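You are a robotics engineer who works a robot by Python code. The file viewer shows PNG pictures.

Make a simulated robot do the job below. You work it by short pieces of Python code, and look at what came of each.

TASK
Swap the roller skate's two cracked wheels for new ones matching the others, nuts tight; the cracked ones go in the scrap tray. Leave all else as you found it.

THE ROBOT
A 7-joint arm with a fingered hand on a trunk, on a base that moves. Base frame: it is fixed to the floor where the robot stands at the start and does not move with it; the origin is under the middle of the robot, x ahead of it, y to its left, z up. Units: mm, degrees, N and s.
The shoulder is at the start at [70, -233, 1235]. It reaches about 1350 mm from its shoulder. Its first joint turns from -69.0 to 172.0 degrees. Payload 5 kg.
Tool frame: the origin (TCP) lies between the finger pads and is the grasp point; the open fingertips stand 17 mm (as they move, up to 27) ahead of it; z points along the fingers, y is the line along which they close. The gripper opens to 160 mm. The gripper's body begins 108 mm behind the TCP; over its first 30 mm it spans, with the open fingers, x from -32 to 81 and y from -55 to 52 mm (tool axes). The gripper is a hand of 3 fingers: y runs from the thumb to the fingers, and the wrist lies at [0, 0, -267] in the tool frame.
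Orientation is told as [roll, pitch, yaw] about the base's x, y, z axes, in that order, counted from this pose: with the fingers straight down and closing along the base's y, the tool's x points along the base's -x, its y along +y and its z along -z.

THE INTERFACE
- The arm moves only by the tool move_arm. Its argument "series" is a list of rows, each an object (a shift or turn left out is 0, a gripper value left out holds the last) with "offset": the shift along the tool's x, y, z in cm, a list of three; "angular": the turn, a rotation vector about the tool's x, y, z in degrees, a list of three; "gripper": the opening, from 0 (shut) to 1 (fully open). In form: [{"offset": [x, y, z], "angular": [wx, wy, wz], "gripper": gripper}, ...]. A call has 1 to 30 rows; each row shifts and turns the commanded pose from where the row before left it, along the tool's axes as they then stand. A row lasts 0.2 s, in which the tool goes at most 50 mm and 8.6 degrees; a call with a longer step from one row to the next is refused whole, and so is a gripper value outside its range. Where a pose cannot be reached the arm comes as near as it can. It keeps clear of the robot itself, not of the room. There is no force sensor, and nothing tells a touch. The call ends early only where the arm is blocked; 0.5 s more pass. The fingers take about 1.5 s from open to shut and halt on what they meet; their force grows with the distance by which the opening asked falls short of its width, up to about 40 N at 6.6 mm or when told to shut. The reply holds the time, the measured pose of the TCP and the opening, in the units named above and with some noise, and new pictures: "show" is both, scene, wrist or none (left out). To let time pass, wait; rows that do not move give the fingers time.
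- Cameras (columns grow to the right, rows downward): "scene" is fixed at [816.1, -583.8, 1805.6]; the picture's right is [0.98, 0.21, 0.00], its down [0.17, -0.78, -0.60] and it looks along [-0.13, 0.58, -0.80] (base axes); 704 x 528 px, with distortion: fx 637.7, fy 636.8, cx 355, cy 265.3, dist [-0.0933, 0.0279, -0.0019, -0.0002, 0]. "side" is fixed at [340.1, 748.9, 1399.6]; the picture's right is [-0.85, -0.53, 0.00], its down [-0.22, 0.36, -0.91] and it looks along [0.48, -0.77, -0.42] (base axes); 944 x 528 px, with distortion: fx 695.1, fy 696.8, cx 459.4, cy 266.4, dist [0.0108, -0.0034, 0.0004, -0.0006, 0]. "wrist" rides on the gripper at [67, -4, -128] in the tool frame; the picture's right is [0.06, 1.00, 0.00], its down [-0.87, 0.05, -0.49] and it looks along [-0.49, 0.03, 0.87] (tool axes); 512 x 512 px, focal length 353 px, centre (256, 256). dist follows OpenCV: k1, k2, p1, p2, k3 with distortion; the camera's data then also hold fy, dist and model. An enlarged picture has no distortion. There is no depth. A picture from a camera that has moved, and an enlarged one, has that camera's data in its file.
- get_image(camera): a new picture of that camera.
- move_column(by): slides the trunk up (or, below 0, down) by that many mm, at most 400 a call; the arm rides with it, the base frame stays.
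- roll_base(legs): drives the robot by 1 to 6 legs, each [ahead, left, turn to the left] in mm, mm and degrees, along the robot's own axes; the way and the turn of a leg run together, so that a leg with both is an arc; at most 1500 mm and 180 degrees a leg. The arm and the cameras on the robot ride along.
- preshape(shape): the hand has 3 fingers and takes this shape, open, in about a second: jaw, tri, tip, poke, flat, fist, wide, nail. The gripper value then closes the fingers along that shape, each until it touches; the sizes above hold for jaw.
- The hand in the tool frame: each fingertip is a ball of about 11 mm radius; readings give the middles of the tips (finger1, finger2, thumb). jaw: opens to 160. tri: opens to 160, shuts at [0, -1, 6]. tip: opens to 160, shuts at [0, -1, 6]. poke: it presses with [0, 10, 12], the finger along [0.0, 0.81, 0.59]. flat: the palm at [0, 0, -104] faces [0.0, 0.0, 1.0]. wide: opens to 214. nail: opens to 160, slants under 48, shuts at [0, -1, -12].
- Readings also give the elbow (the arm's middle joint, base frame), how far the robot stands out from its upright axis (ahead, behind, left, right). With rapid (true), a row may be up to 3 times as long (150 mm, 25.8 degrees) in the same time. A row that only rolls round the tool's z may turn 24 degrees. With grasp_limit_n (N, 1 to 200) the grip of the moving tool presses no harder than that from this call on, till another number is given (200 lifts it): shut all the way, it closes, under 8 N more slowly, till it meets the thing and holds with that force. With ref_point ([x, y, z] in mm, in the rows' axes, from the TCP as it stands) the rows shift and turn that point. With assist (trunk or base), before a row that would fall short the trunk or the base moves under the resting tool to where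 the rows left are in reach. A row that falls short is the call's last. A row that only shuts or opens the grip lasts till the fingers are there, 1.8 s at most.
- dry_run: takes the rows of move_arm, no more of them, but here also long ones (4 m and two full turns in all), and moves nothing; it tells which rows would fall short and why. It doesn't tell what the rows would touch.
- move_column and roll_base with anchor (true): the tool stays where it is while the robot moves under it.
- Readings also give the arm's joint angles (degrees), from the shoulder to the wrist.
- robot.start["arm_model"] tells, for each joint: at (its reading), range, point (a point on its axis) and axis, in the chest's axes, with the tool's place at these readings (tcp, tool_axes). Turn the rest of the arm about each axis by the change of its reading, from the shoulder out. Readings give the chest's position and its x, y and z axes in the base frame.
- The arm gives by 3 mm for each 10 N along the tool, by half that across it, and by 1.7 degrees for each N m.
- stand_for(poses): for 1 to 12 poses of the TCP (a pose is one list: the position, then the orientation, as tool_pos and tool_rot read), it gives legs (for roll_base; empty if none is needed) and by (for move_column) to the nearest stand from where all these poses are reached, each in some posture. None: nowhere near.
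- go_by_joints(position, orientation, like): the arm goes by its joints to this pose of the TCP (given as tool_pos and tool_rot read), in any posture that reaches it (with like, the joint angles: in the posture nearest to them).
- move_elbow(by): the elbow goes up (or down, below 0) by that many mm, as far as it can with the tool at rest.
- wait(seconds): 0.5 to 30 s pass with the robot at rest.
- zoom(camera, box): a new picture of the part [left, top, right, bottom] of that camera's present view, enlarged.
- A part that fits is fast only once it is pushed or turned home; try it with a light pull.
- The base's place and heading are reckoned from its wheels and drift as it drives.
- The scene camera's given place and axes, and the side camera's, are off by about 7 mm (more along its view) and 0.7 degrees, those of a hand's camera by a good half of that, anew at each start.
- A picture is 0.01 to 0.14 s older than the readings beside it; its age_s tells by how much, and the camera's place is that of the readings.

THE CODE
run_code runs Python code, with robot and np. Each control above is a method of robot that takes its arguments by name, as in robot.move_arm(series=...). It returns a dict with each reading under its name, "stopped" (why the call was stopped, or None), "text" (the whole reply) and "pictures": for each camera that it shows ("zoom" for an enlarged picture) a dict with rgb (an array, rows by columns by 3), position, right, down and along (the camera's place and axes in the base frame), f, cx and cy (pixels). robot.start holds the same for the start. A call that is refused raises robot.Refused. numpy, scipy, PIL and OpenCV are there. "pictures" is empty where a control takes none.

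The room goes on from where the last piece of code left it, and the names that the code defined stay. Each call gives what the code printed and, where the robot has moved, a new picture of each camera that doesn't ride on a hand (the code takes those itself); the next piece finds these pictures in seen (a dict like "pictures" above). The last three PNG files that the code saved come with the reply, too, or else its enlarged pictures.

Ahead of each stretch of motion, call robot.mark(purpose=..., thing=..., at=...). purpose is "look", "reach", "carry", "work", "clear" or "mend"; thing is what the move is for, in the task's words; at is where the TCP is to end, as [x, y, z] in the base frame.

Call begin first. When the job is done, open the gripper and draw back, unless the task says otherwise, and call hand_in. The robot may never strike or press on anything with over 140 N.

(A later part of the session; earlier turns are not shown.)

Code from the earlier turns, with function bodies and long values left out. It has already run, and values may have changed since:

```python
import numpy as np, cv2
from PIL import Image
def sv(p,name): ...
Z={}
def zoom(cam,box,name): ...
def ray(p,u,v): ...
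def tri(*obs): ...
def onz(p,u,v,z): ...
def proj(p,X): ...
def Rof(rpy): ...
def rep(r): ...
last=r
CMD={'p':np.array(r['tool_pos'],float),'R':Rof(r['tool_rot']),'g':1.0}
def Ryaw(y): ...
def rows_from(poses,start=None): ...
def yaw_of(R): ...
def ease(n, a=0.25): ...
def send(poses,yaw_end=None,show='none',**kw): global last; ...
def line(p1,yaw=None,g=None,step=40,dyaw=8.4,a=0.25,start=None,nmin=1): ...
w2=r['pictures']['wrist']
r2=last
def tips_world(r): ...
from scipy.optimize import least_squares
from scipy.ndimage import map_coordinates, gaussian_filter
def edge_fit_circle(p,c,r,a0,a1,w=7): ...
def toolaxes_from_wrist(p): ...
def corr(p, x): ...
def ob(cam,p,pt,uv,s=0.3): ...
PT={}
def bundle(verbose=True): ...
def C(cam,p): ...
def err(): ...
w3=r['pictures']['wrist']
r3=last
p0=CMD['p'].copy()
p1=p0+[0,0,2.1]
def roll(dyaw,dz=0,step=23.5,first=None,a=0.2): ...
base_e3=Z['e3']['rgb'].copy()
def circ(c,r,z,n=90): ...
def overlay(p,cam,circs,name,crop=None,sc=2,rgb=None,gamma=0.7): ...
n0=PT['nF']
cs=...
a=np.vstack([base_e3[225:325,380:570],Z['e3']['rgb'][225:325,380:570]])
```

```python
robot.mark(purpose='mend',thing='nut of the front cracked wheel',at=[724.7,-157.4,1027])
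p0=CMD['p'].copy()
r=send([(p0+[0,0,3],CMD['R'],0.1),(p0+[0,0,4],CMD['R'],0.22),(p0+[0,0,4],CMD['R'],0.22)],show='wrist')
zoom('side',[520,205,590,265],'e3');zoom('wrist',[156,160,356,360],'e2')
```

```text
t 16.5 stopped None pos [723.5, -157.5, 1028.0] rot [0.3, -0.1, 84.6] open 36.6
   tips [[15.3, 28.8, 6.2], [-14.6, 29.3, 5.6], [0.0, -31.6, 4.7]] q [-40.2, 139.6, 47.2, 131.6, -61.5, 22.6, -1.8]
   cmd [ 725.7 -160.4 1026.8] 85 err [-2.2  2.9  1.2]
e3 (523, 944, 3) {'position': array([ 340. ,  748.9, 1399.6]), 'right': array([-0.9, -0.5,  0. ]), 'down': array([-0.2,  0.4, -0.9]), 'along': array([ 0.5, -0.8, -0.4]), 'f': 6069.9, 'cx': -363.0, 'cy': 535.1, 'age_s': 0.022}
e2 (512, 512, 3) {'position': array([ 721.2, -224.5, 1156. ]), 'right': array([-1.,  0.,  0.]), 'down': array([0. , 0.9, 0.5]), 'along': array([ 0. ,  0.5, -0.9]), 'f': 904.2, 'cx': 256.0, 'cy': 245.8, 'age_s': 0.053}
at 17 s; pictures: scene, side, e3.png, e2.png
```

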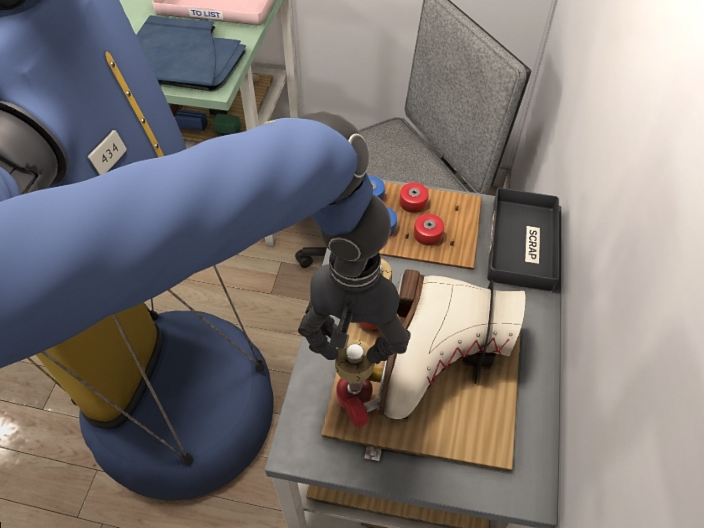

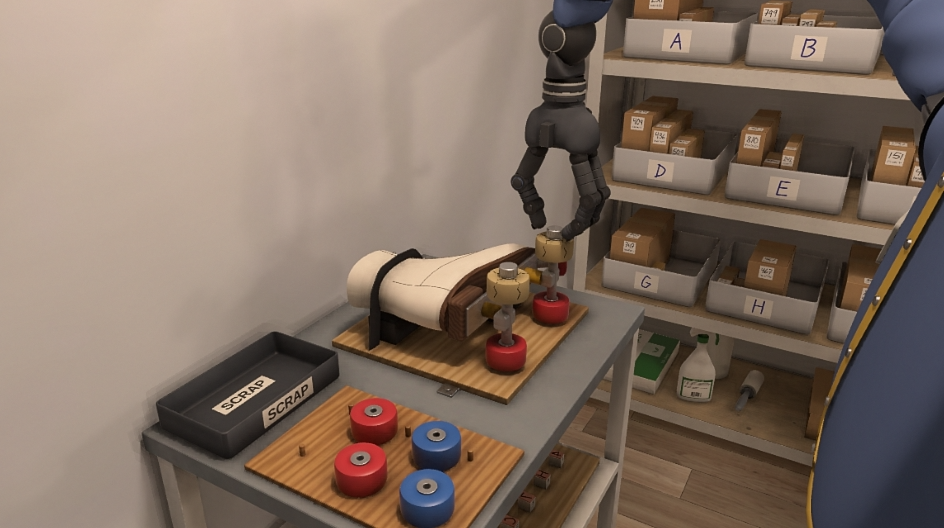

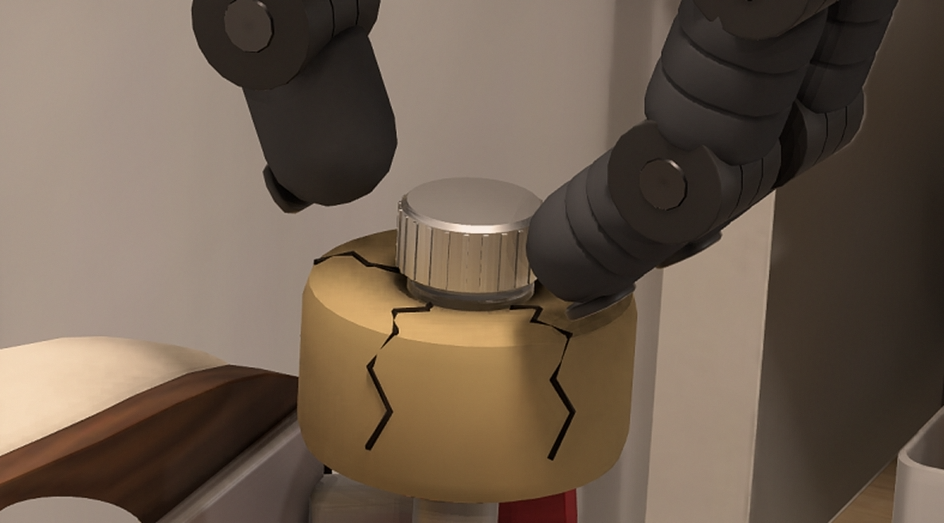

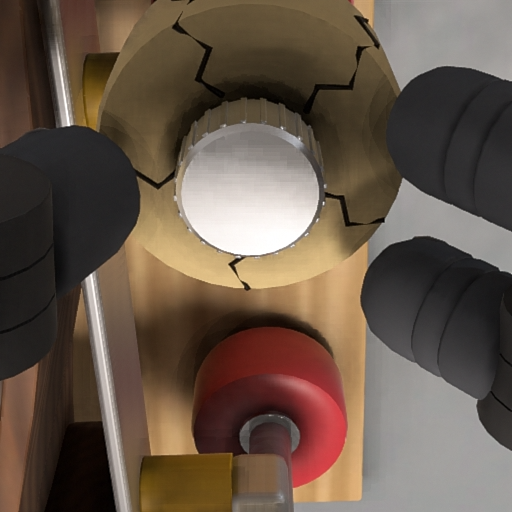

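```python
def toolframe_cam(p,r=None):
    # camera of a wrist picture expressed in the tool frame (nominal mount + fitted correction)
    q=dict(p); q['position']=WC['position'];q['right']=WC['right'];q['down']=WC['down'];q['along']=WC['along']
    return C('wrist',q)
# nominal mount from the start picture
st=robot.start; Rs=Rof(st['tool_rot']); pw=st['pictures']['wrist']
WC={'position':Rs.T@(pw['position']-np.array(st['tool_pos'])),'right':Rs.T@pw['right'],'down':Rs.T@pw['down'],'along':Rs.T@pw['along']}
np.set_printoptions(precision=2,suppress=True)
print(WC)
acc=[]
for rr,pp in [(r2,w2),(r3,w3),(last,last['pictures']['wrist'])]:
    R_=Rof(rr['tool_rot']);acc.append(R_.T@(pp['position']-np.array(rr['tool_pos'])));print(acc[-1],R_.T@pp['along'])
def fit_circle(p,q,c0,rad,zfix=None,arcs=[(0,360)],w=5,free_r=False,sign=0,it=3,ch=None):
    # fit a circle (normal along z of q's frame) to edges in picture p seen by camera q
    im=gaussian_filter(p['rgb'].astype(float),(0.8,0.8,0)); c=np.array(c0,float)
    ang=np.radians(np.concatenate([np.arange(a,b,4.) for a,b in arcs]))
    for k in range(it):
        pts=[]
        for a in ang:
            e=np.array([np.cos(a),np.sin(a),0]);u=proj(q,c+rad*e);t=proj(q,c+rad*np.array([np.cos(a+.01),np.sin(a+.01),0]))-u
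            n=np.array([t[1],-t[0]]);n/=np.linalg.norm(n)
            if n@(u-proj(q,c))<0:n=-n
            s=np.arange(-w,w+.01,0.25);x=u[0]+s*n[0];y=u[1]+s*n[1]
            v=np.stack([map_coordinates(im[...,j],[y,x],order=1) for j in range(3)],1)
            gv=np.gradient(v,axis=0)
            gr=np.linalg.norm(gv,axis=1) if sign==0 else sign*(gv.sum(1) if ch is None else gv@np.array(ch))
            i=gr.argmax();pts.append((x[i],y[i]))
        rays=[ray(q,*u) for u in pts];o=rays[0][0];D=np.array([d for _,d in rays])
        def res(x):
            z=c[2] if free_r else x[2]; rr=x[2] if free_r else rad
            X=o+D*((z-o[2])/D[:,2])[:,None]; return np.hypot(X[:,0]-x[0],X[:,1]-x[1])-rr
        s=least_squares(res,[c[0],c[1],rad if free_r else c[2]],loss='cauchy',f_scale=0.15)
        if free_r: c[:2]=s.x[:2];rad=s.x[2]
        else: c=s.x
    return c,rad,np.median(abs(s.fun))
q=C('wrist',Z['e2']); c=onz(q,250,193,1018.7);print(c)
print(fit_circle(Z['e2'],q,c,11.3,free_r=True,w=4))
q=C('wrist',Z['d1']); c=onz(q,255,313,1018.1);print(c)
print(fit_circle(Z['d1'],q,c,11.0,free_r=True,w=4))
print(fit_circle(Z['d1'],q,[725,-157.8,1003.6],28,free_r=True,w=8))
```

```text
{'position': array([  67.7 ,   -3.85, -128.91]), 'right': array([0.06, 1.  , 0.  ]), 'down': array([-0.87,  0.06, -0.49]), 'along': array([-0.49,  0.03,  0.87])}
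[  67.67   -2.91 -128.72] [-0.49  0.03  0.87]
[  66.65   -5.01 -128.12] [-0.49  0.03  0.87]
[  66.7    -3.34 -128.14] [-0.49  0.03  0.87]
[ 725.77 -157.84 1018.7 ]
(array([ 725.83, -157.44, 1018.7 ]), np.float64(11.474668379189863), np.float64(0.003291204494604294))
[ 725.31 -157.66 1018.1 ]
(array([ 725.24, -158.04, 1018.1 ]), np.float64(11.527342943903898), np.float64(0.017898926455603537))
(array([ 725.32, -157.85, 1003.6 ]), np.float64(28.01064080294441), np.float64(0.051952224817359394))
at 17 s; pictures: none, as the robot has not moved
```

```python
WC['position']=np.array([67.0,-3.8,-128.4])
def in_tool(p,uv,rad,zt,**k):
    q=toolframe_cam(p); c=onz(q,*uv,zt); return fit_circle(p,q,c,rad,**k)
print(in_tool(Z['e2'],(250,193),11.5,9.3,w=4), in_tool(Z['e2'],(250,193),11.5,9.3,w=4,free_r=True))
print(in_tool(Z['d1'],(255,313),11.5,53.6,w=4))
q=toolframe_cam(Z['e2'])
print('first',onz(q,249,214,3.6),'2nd',onz(q,275,209,2.8),'3rd',onz(q,272,207,3.8),'grip',onz(q,271,202,5.3))
```

```text
(array([-0.28, -2.77,  9.31]), 11.5, np.float64(0.039892112472042385)) (array([-0.28, -2.77,  9.3 ]), np.float64(11.49908060217037), np.float64(0.04111924792123656))
(array([-8.21,  0.75, 53.54]), 11.5, np.float64(0.027895754151860963))
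first [-0.88 -2.8   3.6 ] 2nd [0.73 1.28 2.8 ] 3rd [0.55 0.83 3.8 ] grip [0.69 0.68 5.3 ]
at 17 s; pictures: none, as the robot has not moved
```

```python
robot.mark(purpose='reach',thing='nut of the front cracked wheel',at=[725.4,-157.6,1022.5])
pF=CMD['p']+[1.8,0.35,0]; 
P=line([pF[0],pF[1],1026.8],yaw=-85,dyaw=23.5,a=0.2)
# rows that shift sideways may not count as pure rolls: shift in the first row
P=[(np.array([pF[0],pF[1],1026.8]),CMD['R'],None)]+[(np.array([pF[0],pF[1],1026.8-4.0*(i+1)/len(P)]),R_,None) for i,(p_,R_,g_) in enumerate(P)]
P+=[(P[-1][0],P[-1][1],0.0)]
r=send(P,yaw_end=-85,grasp_limit_n=5,show='wrist')
zoom('wrist',[156,160,356,360],'e2')
if r['opening']<24:
    r=send([(CMD['p']+[0,0,-1.3],CMD['R'],None),(CMD['p']+[0,0,-2.6],CMD['R'],None)],show='wrist')
zoom('side',[520,205,590,265],'e3');zoom('wrist',[156,160,356,360],'e5')
```

```text
t 20.7 stopped None pos [725.6, -157.4, 1023.6] rot [-0.1, 0.3, -85.1] open 17.0
   tips [[15.4, 15.6, 6.4], [-14.7, 15.0, 5.8], [0.3, -22.2, 4.0]] q [-44.7, 137.0, 53.0, 131.3, -66.5, 21.4, 167.2]
   cmd [ 727.5  -160.05 1022.8 ] -85 err [-1.9   2.65  0.8 ]
e2 (512, 512, 3) {'position': array([ 714.7,  -92.4, 1153.9]), 'right': array([ 0.99,  0.15, -0.  ]), 'down': array([ 0.13, -0.86,  0.49]), 'along': array([ 0.07, -0.48, -0.87]), 'f': 904.2, 'cx': 256.0, 'cy': 245.8, 'age_s': 0.034}
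t 21.5 stopped None pos [725.9, -157.4, 1022.8] rot [-0.1, 0.3, -85.1] open 17.0
   tips [[15.3, 14.2, 5.6], [-14.7, 15.0, 5.8], [0.3, -22.2, 4.0]] q [-44.8, 137.1, 53.0, 131.4, -66.4, 21.2, 167.3]
   cmd [ 727.5  -160.05 1020.2 ] -85 err [-1.6   2.65  2.6 ]
e3 (523, 944, 3) {'position': array([ 340. ,  748.9, 1399.6]), 'right': array([-0.85, -0.53,  0.  ]), 'down': array([-0.22,  0.36, -0.91]), 'along': array([ 0.48, -0.77, -0.42]), 'f': 6069.9, 'cx': -363.0, 'cy': 535.1, 'age_s': 0.034}
e5 (512, 512, 3) {'position': array([ 715.3,  -91.8, 1151.2]), 'right': array([0.99, 0.15, 0.  ]), 'down': array([ 0.13, -0.86,  0.49]), 'along': array([ 0.07, -0.48, -0.87]), 'f': 904.2, 'cx': 256.0, 'cy': 245.8, 'age_s': 0.032}
at 21 s; pictures: scene, side, e2.png, e3.png, e5.png
```

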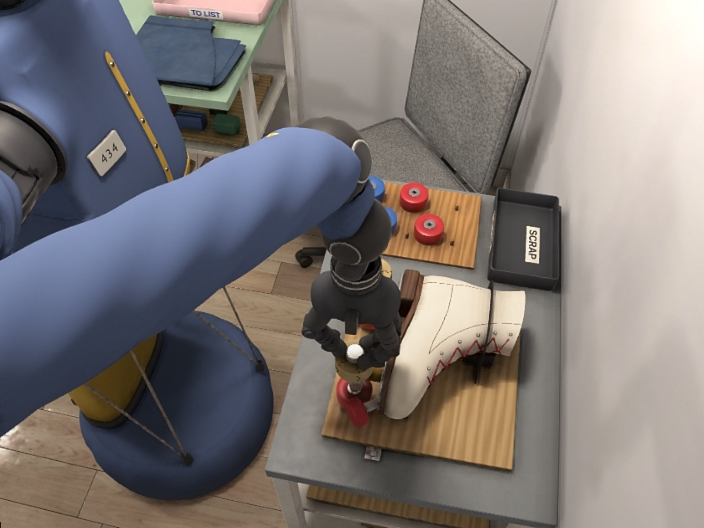

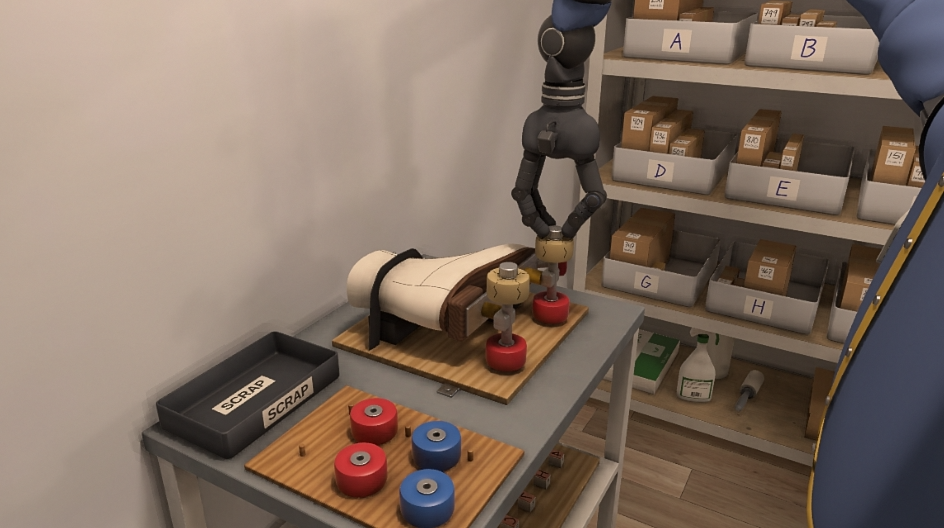

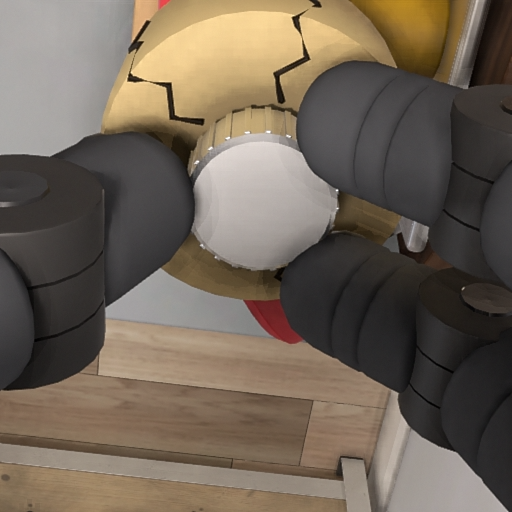

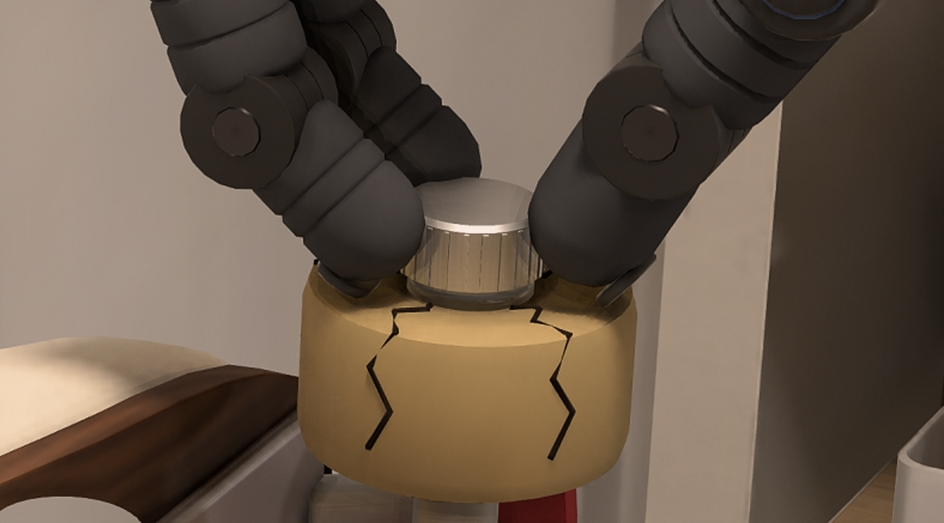

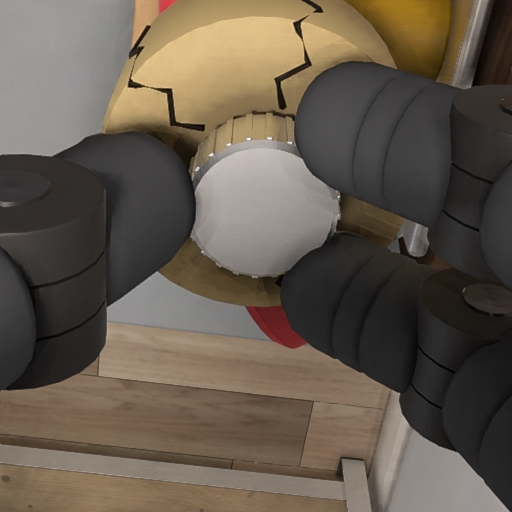

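```python
def nut_top_v(p,u=470,v0=150,v1=215):
    g=gaussian_filter(p['rgb'].astype(float).sum(2),1)[v0:v1,u-8:u+8].mean(1); d=np.abs(np.gradient(g)); return v0+d.argmax()
robot.mark(purpose='work',thing='nut of the front cracked wheel',at=[725.4,-157.6,1022.5])
r=send(roll(150,dz=-0.6),yaw_end=CMD['yaw']+150,show='wrist',grasp_limit_n=10)
zoom('side',[520,205,590,265],'e3');zoom('wrist',[156,160,356,360],'e2')
```

```text
t 23.5 stopped None pos [725.9, -157.3, 1022.8] rot [0.3, -0.2, 65.1] open 16.2
   tips [[15.3, 14.2, 5.6], [-14.8, 13.2, 4.9], [0.3, -22.2, 4.0]] q [-41.2, 139.3, 47.9, 131.4, -61.9, 22.1, 17.7]
   cmd [ 727.5  -160.05 1019.6 ] 65 err [-1.6   2.75  3.2 ]
e3 (523, 944, 3) {'position': array([ 340. ,  748.9, 1399.6]), 'right': array([-0.85, -0.53,  0.  ]), 'down': array([-0.22,  0.36, -0.91]), 'along': array([ 0.48, -0.77, -0.42]), 'f': 6069.9, 'cx': -363.0, 'cy': 535.1, 'age_s': 0.052}
e2 (512, 512, 3) {'position': array([ 699.6, -220.7, 1151.4]), 'right': array([-0.93,  0.36,  0.  ]), 'down': array([0.32, 0.81, 0.49]), 'along': array([ 0.18,  0.46, -0.87]), 'f': 904.2, 'cx': 256.0, 'cy': 245.8, 'age_s': 0.049}
at 23 s; pictures: scene, side, e3.png, e2.png
```

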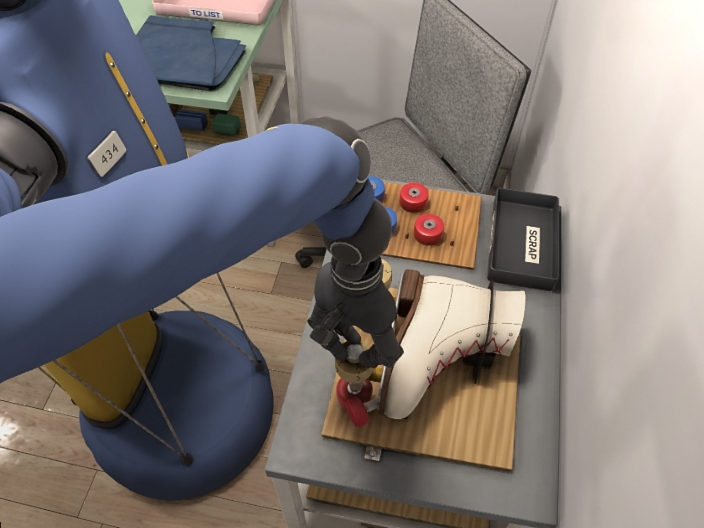

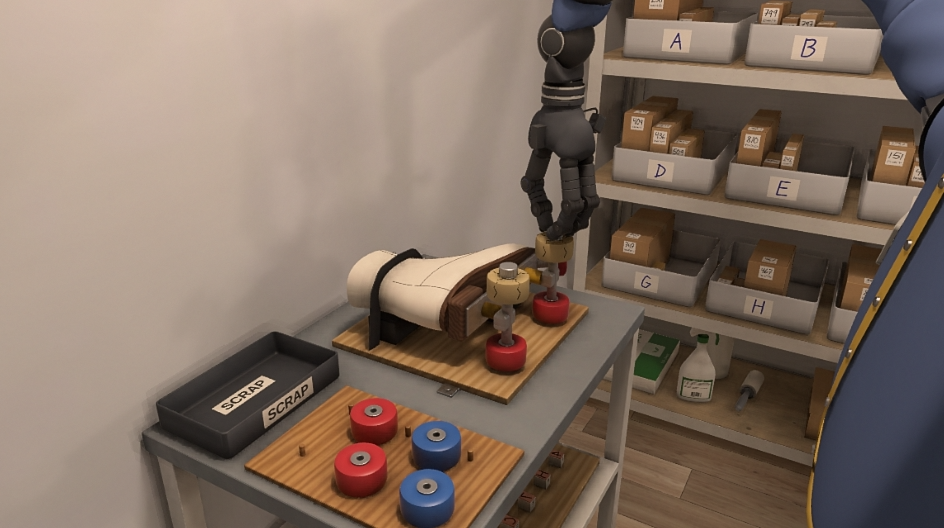

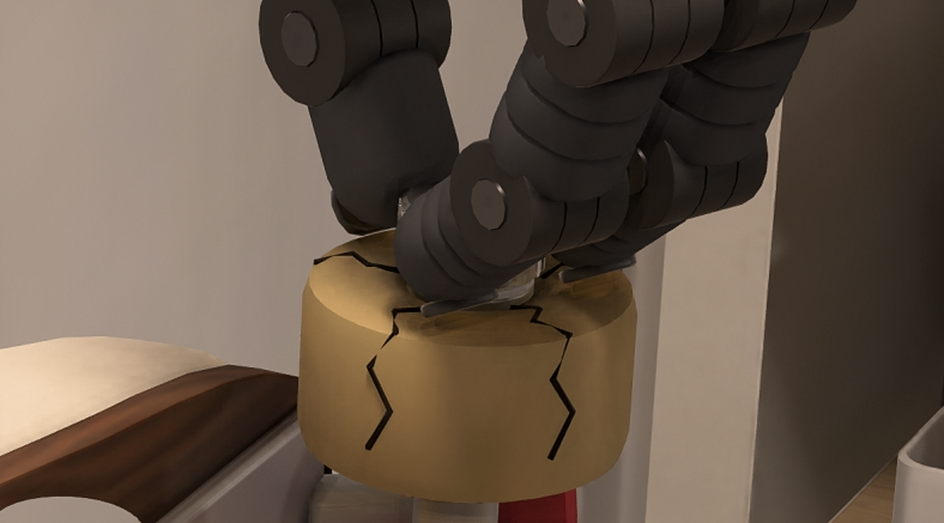

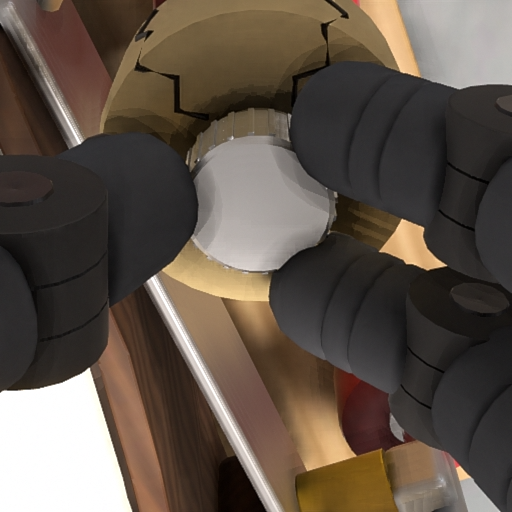

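```python
r=send(roll(185,dz=0.5),yaw_end=CMD['yaw']+185,show='wrist')
print(r['text'].split('joints allow')[-1].split('\n')[0])
zoom('side',[520,205,590,265],'e3');zoom('wrist',[156,160,356,360],'e2')
```

```text
t 25.9 stopped None pos [724.2, -157.9, 1023.1] rot [-0.3, 0.2, -110.0] open 16.3
   tips [[15.3, 14.2, 5.6], [-14.5, 13.2, 6.1], [0.3, -22.2, 4.0]] q [-41.2, 139.2, 47.7, 131.4, -61.9, 21.8, -167.5]
   cmd [ 727.5  -160.05 1020.1 ] 250 err [-3.3   2.15  3.  ]
 a turn about the tool's z of: [340.0, 0.0]
e3 (523, 944, 3) {'position': array([ 340. ,  748.9, 1399.6]), 'right': array([-0.85, -0.53,  0.  ]), 'down': array([-0.22,  0.36, -0.91]), 'along': array([ 0.48, -0.77, -0.42]), 'f': 6069.9, 'cx': -363.0, 'cy': 535.1, 'age_s': 0.052}
e2 (512, 512, 3) {'position': array([ 744.8,  -93.6, 1152.2]), 'right': array([ 0.96, -0.28, -0.  ]), 'down': array([-0.24, -0.84,  0.49]), 'along': array([-0.14, -0.47, -0.87]), 'f': 904.2, 'cx': 256.0, 'cy': 245.8, 'age_s': 0.049}
at 26 s; pictures: scene, side, e3.png, e2.png
```

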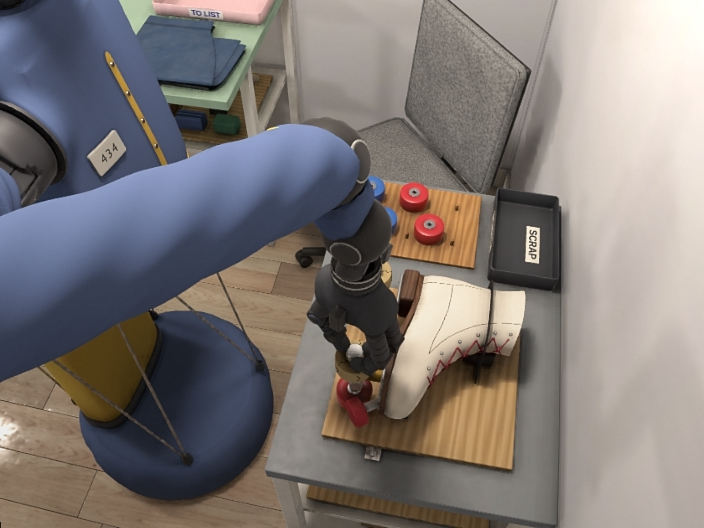

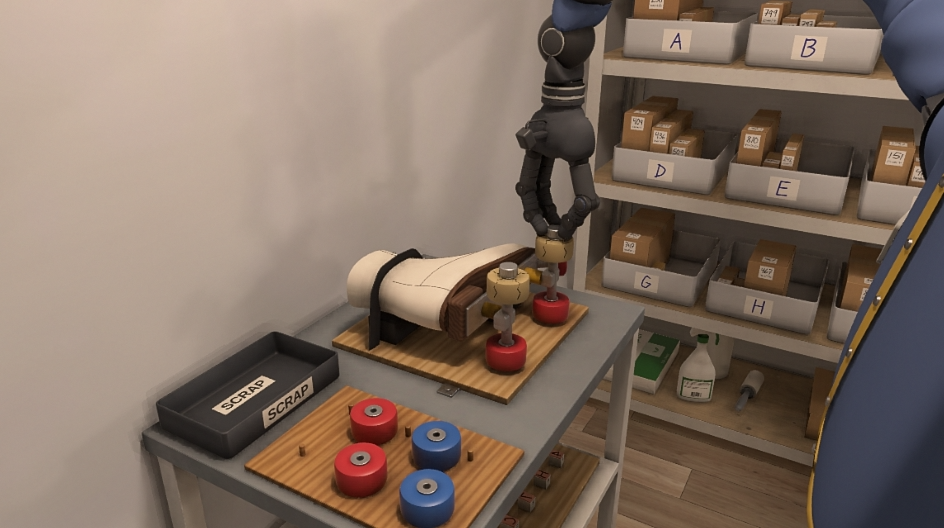

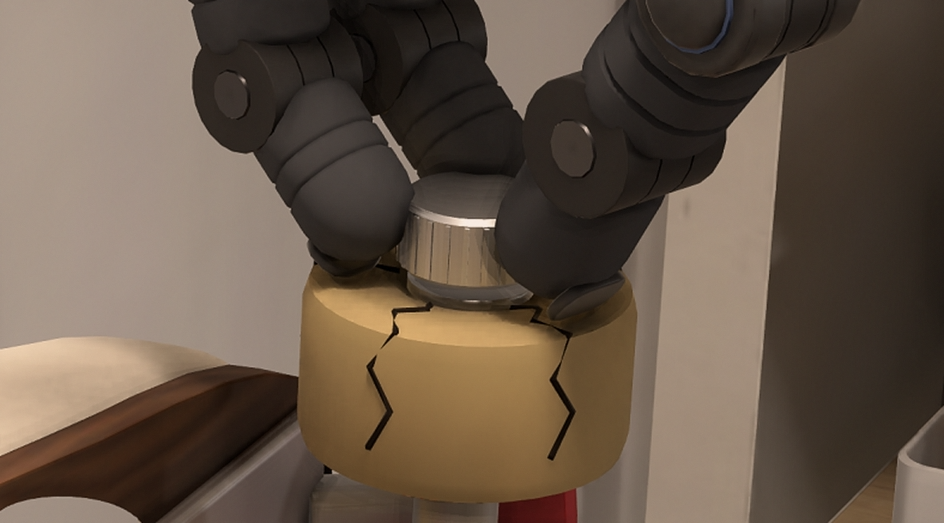

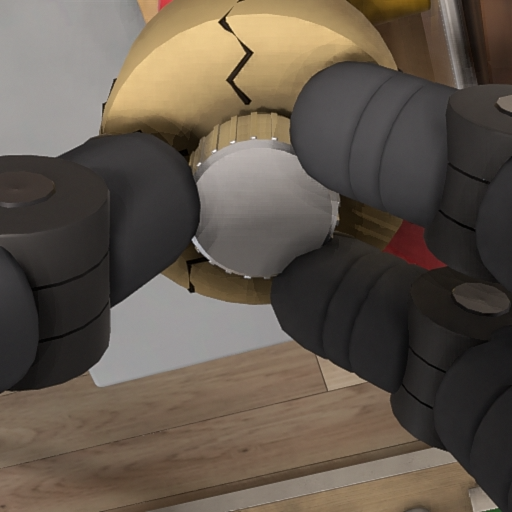

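```python
T_=tips_world(last);print(T_)
qs=C('side',Z['e3'])
print([proj(qs,t) for t in T_])
print(edge_fit_circle(Z['e3'],(351,200),61,-30,120))
print(edge_fit_circle(Z['e3'],(565,232),68,100,200))
qw=C('wrist',Z['e2'])
print([proj(qw,t) for t in T_])
f1=edge_fit_circle(Z['e2'],(358,130),67,110,260);print(f1)
f2=edge_fit_circle(Z['e2'],(334,297),61,110,260);print(f2)
th=edge_fit_circle(Z['e2'],(127,205),72,-80,60);print(th)
print(tri((qw,*f1[0][:2]),(qs,*edge_fit_circle(Z['e3'],(351,200),61,-30,120)[0][:2])))
print(tri((qw,*th[0][:2]),(qs,*edge_fit_circle(Z['e3'],(565,232),68,100,200)[0][:2])))
print(tri((qw,266,211),(qs,472,195)))
```

```text
[[ 742.76 -148.35 1017.48]
 [ 731.62 -176.01 1016.88]
 [ 703.43 -150.01 1019.22]]
[array([353.26, 205.28]), array([479.31, 171.09]), array([569.51, 236.99])]
(array([354.62, 201.73,  59.42]), np.float64(2.2939603588955193))
(array([559.64, 233.06,  65.88]), np.float64(1.7564489778231762))
[array([356.41, 127.25]), array([328.75, 286.33]), array([122.3 , 202.74])]
(array([357.23, 127.24,  67.94]), np.float64(1.1085727837231014))
(array([326.03, 299.09,  53.24]), np.float64(3.35110337445434))
(array([124.2 , 204.98,  75.46]), np.float64(1.3550881491394235))
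(array([ 742.7 , -148.22, 1018.15]), [0.2, 0.2])
(array([ 704.45, -149.61, 1020.15]), [0.7, 0.7])
(array([ 725.21, -157.75, 1019.71]), [0.3, 0.3])
at 26 s; pictures: none, as the robot has not moved
```

```python
r=send([(CMD['p']+[0,0,2],CMD['R'],None),(CMD['p']+[0,0,4],CMD['R'],None)],show='none')
zoom('side',[520,205,590,265],'e3')
```

```text
t 26.6 stopped None pos [725.9, -158.5, 1024.2] rot [-0.2, 0.2, -110.1] open 15.9
   tips [[15.3, 14.2, 5.6], [-14.5, 13.2, 6.1], [0.3, -22.2, 4.0]] q [-41.0, 139.2, 47.7, 131.4, -61.9, 22.1, -167.3]
   cmd [ 727.5  -160.05 1024.1 ] 250 err [-1.6   1.55  0.1 ]
e3 (523, 944, 3) {'position': array([ 340. ,  748.9, 1399.6]), 'right': array([-0.85, -0.53,  0.  ]), 'down': array([-0.22,  0.36, -0.91]), 'along': array([ 0.48, -0.77, -0.42]), 'f': 6069.9, 'cx': -363.0, 'cy': 535.1, 'age_s': 0.043}
at 27 s; pictures: scene, side, e3.png
```

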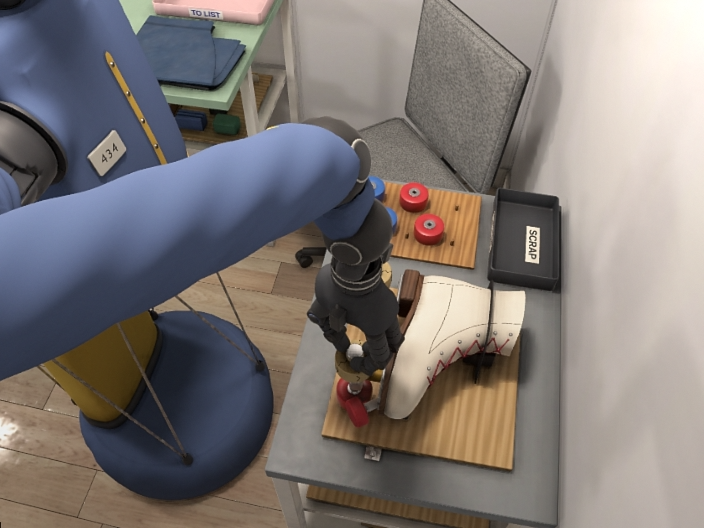

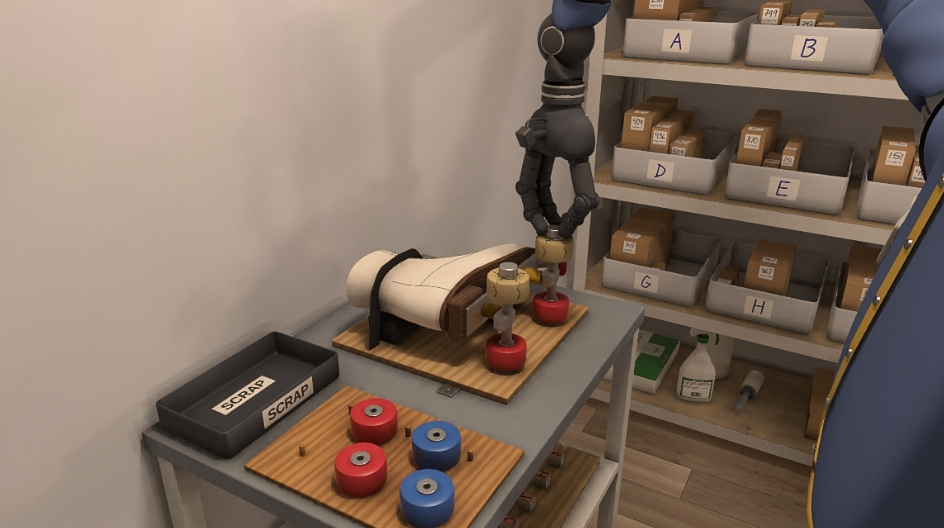

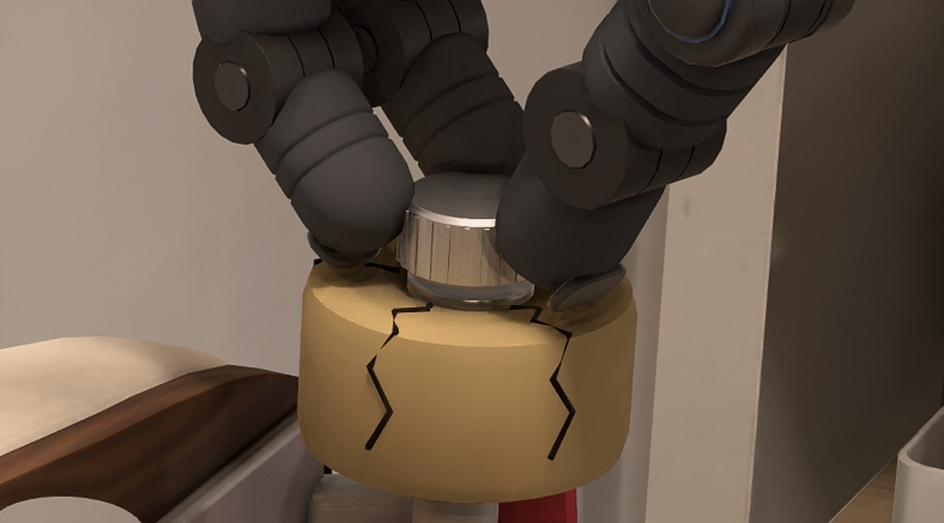

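```python
def regrip(xy,z_open,z_close,z_press,yaw_to,g=0.2,force=5,show='none'):
    P=[(np.array([xy[0],xy[1],CMD['p'][2]]),CMD['R'],g),(np.array([xy[0],xy[1],z_open]),CMD['R'],g)]
    L=line([xy[0],xy[1],z_close],yaw=yaw_to,dyaw=23.5,a=0.12,start=(P[-1][0],CMD['yaw'],g))
    P+=L+[(L[-1][0],L[-1][1],0.0)]
    if z_press is not None: P+=[(np.array([xy[0],xy[1],z_press]),L[-1][1],None)]
    return send(P,yaw_end=yaw_to,grasp_limit_n=force,show=show)
r=regrip(pF,1023.5,1022.0,1019.8,-85,force=4)
zoom('side',[520,205,590,265],'e3');zoom('wrist',[156,160,356,360],'e2')
if r['opening']<24:
    r=send(roll(335,dz=1.0,a=0.12),yaw_end=250,grasp_limit_n=10)
    zoom('side',[520,205,590,265],'e4')
```

```text
t 33.5 stopped None pos [725.9, -158.5, 1023.5] rot [0.0, 0.1, -84.9] open 15.3
   tips [[15.3, 14.2, 5.6], [-14.9, 15.0, 5.8], [0.4, -22.7, 5.5]] q [-46.3, 136.4, 55.1, 131.3, -68.4, 21.0, 167.1]
   cmd [ 727.5  -160.05 1019.8 ] -85 err [-1.6   1.55  3.7 ]
e3 (523, 944, 3) {'position': array([ 340. ,  748.9, 1399.6]), 'right': array([-0.85, -0.53,  0.  ]), 'down': array([-0.22,  0.36, -0.91]), 'along': array([ 0.48, -0.77, -0.42]), 'f': 6069.9, 'cx': -363.0, 'cy': 535.1, 'age_s': 0.05}
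e2 (512, 512, 3) {'position': array([ 715. ,  -92.3, 1150.8]), 'right': array([ 0.99,  0.15, -0.  ]), 'down': array([ 0.13, -0.86,  0.49]), 'along': array([ 0.07, -0.49, -0.87]), 'f': 904.2, 'cx': 256.0, 'cy': 245.8, 'age_s': 0.047}
t 37.7 stopped None pos [725.9, -158.5, 1023.5] rot [0.0, 0.1, -110.0] open 14.4
   tips [[15.3, 14.2, 5.6], [-14.7, 13.7, 6.3], [-0.2, -22.8, 4.1]] q [-40.2, 140.0, 46.4, 131.6, -60.7, 22.0, -167.0]
   cmd [ 727.5  -160.05 1020.8 ] 250 err [-1.6   1.55  2.7 ]
e4 (523, 944, 3) {'position': array([ 340. ,  748.9, 1399.6]), 'right': array([-0.85, -0.53,  0.  ]), 'down': array([-0.22,  0.36, -0.91]), 'along': array([ 0.48, -0.77, -0.42]), 'f': 6069.9, 'cx': -363.0, 'cy': 535.1, 'age_s': 0.031}
at 38 s; pictures: scene, side, e3.png, e2.png, e4.png
```

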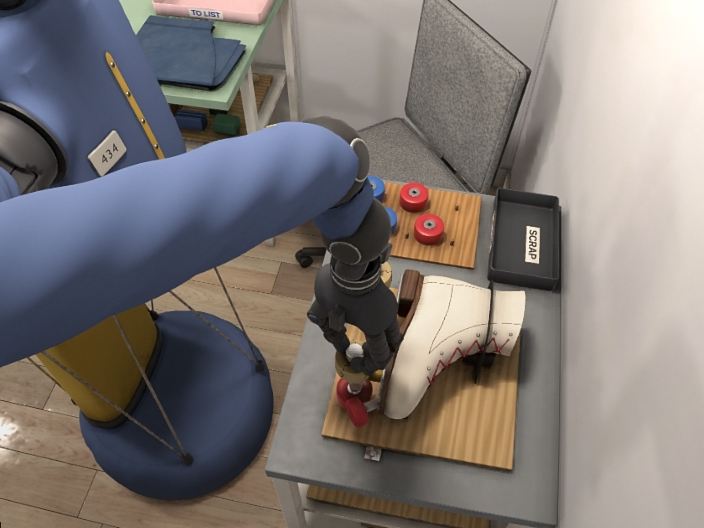

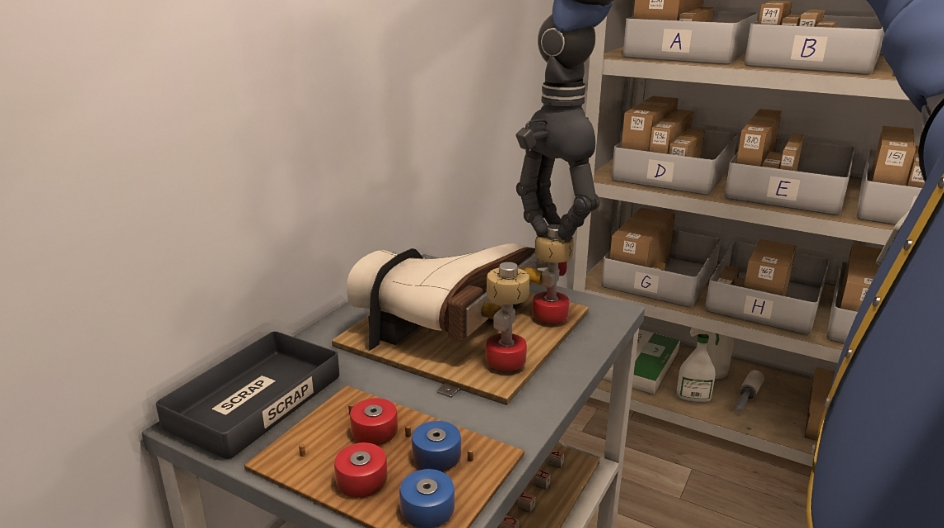

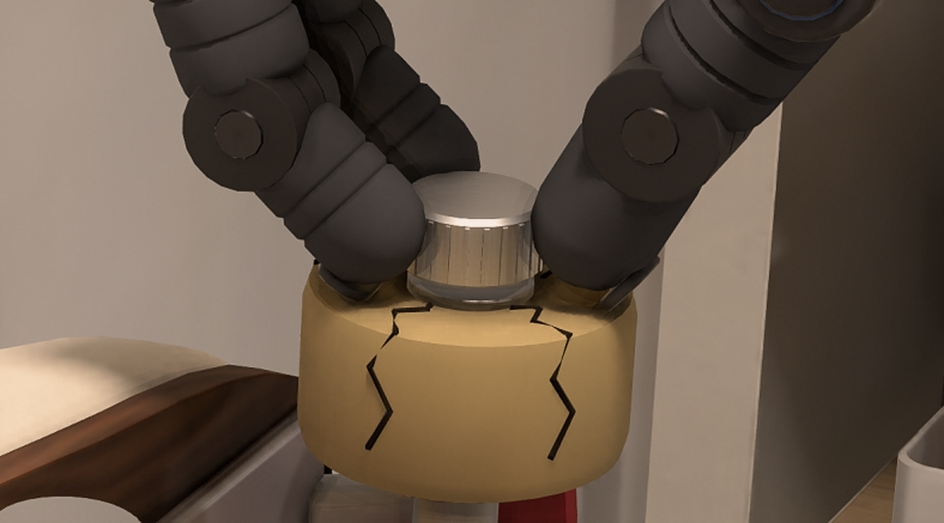

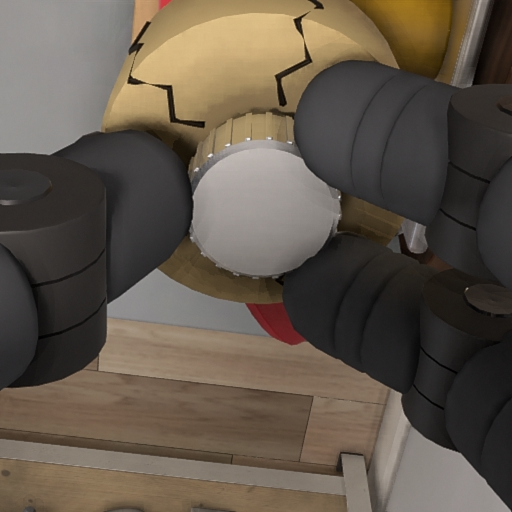

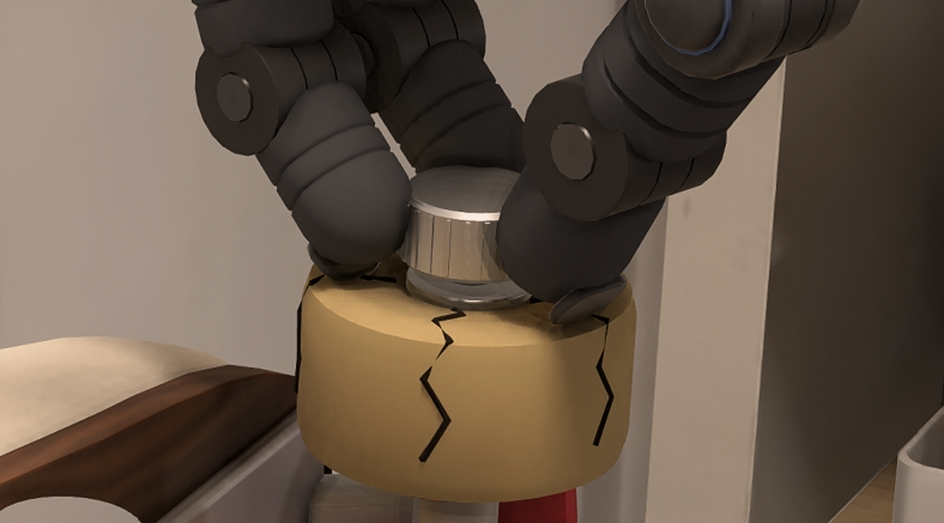

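```python
r=send([(CMD['p']+[0,0,2.2],CMD['R'],None),(CMD['p']+[0,0,4.5],CMD['R'],None)],show='none')
zoom('side',[520,205,590,265],'e3')
```

```text
t 38.6 stopped None pos [725.8, -157.5, 1025.8] rot [0.0, -0.1, -110.2] open 14.1
   tips [[14.9, 12.6, 6.3], [-14.7, 13.7, 6.3], [-0.2, -22.8, 4.1]] q [-39.9, 140.0, 46.4, 131.4, -60.8, 22.4, -167.0]
   cmd [ 727.5  -160.05 1025.3 ] 250 err [-1.7   2.55  0.5 ]
e3 (523, 944, 3) {'position': array([ 340. ,  748.9, 1399.6]), 'right': array([-0.85, -0.53,  0.  ]), 'down': array([-0.22,  0.36, -0.91]), 'along': array([ 0.48, -0.77, -0.42]), 'f': 6069.9, 'cx': -363.0, 'cy': 535.1, 'age_s': 0.029}
at 39 s; pictures: scene, side, e3.png
```

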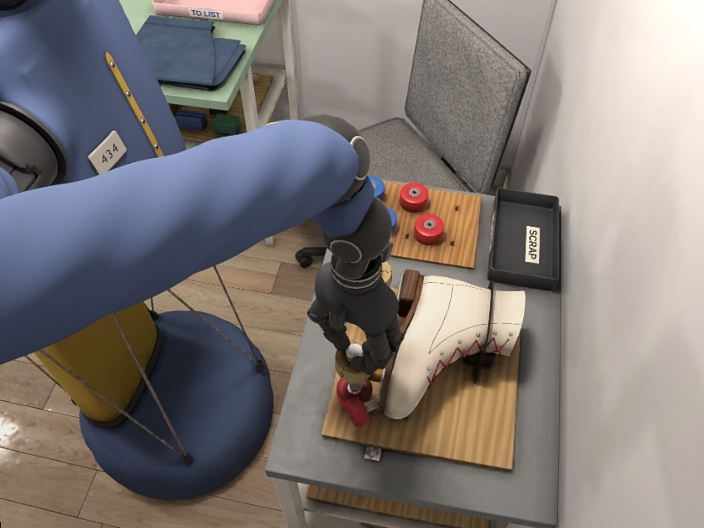

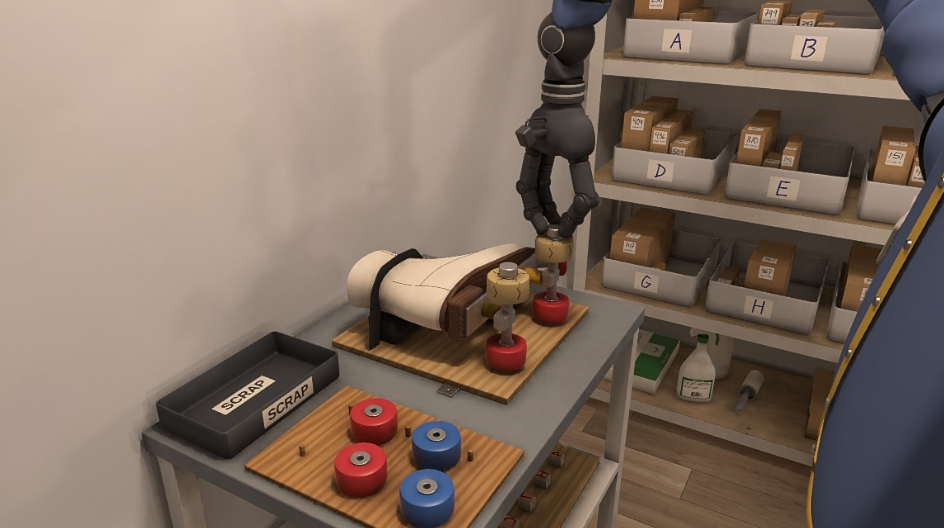

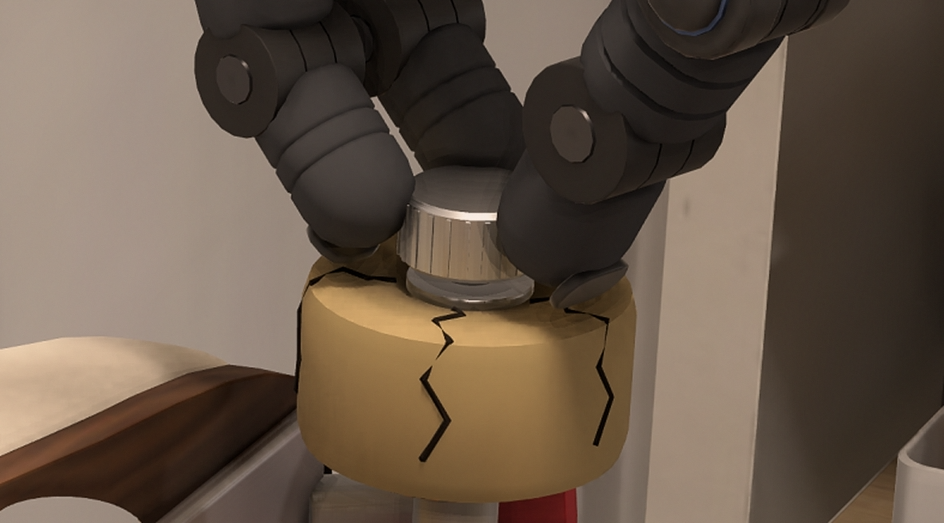

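```python
r=regrip(pF,1024.0,1021.8,None,-85,force=12)
zoom('side',[520,205,590,265],'e3')
if r['opening']<24:
    P=roll(335,dz=0.8,a=0.12)
    P+=[(P[-1][0]+[0,0,3],P[-1][1],None)]
    r=send(P,yaw_end=250)
    zoom('side',[520,205,590,265],'e4');zoom('wrist',[156,160,356,360],'e2')
```

```text
t 45.1 stopped None pos [725.8, -158.8, 1025.5] rot [-0.2, 0.0, -84.9] open 13.5
   tips [[15.0, 15.5, 7.3], [-14.8, 13.7, 6.3], [0.3, -24.0, 5.2]] q [-48.0, 135.6, 57.7, 131.1, -70.5, 20.9, 166.7]
   cmd [ 727.5  -160.05 1021.8 ] -85 err [-1.7   1.25  3.7 ]
e3 (523, 944, 3) {'position': array([ 340. ,  748.9, 1399.6]), 'right': array([-0.85, -0.53,  0.  ]), 'down': array([-0.22,  0.36, -0.91]), 'along': array([ 0.48, -0.77, -0.42]), 'f': 6069.9, 'cx': -363.0, 'cy': 535.1, 'age_s': 0.037}
t 49.5 stopped None pos [724.7, -158.3, 1025.7] rot [0.0, 0.0, -110.3] open 13.9
   tips [[15.6, 12.9, 6.2], [-15.4, 13.6, 6.1], [0.1, -22.2, 3.7]] q [-39.9, 140.0, 46.5, 131.5, -60.9, 22.5, -166.9]
   cmd [ 727.5  -160.05 1025.6 ] 250 err [-2.8   1.75  0.1 ]
e4 (523, 944, 3) {'position': array([ 340. ,  748.9, 1399.6]), 'right': array([-0.85, -0.53,  0.  ]), 'down': array([-0.22,  0.36, -0.91]), 'along': array([ 0.48, -0.77, -0.42]), 'f': 6069.9, 'cx': -363.0, 'cy': 535.1, 'age_s': 0.034}
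e2 (512, 512, 3) {'position': array([ 744.7,  -93.6, 1153.7]), 'right': array([ 0.96, -0.29, -0.  ]), 'down': array([-0.25, -0.83,  0.49]), 'along': array([-0.14, -0.47, -0.87]), 'f': 904.2, 'cx': 256.0, 'cy': 245.8, 'age_s': 0.032}
at 49 s; pictures: scene, side, e3.png, e4.png, e2.png
```

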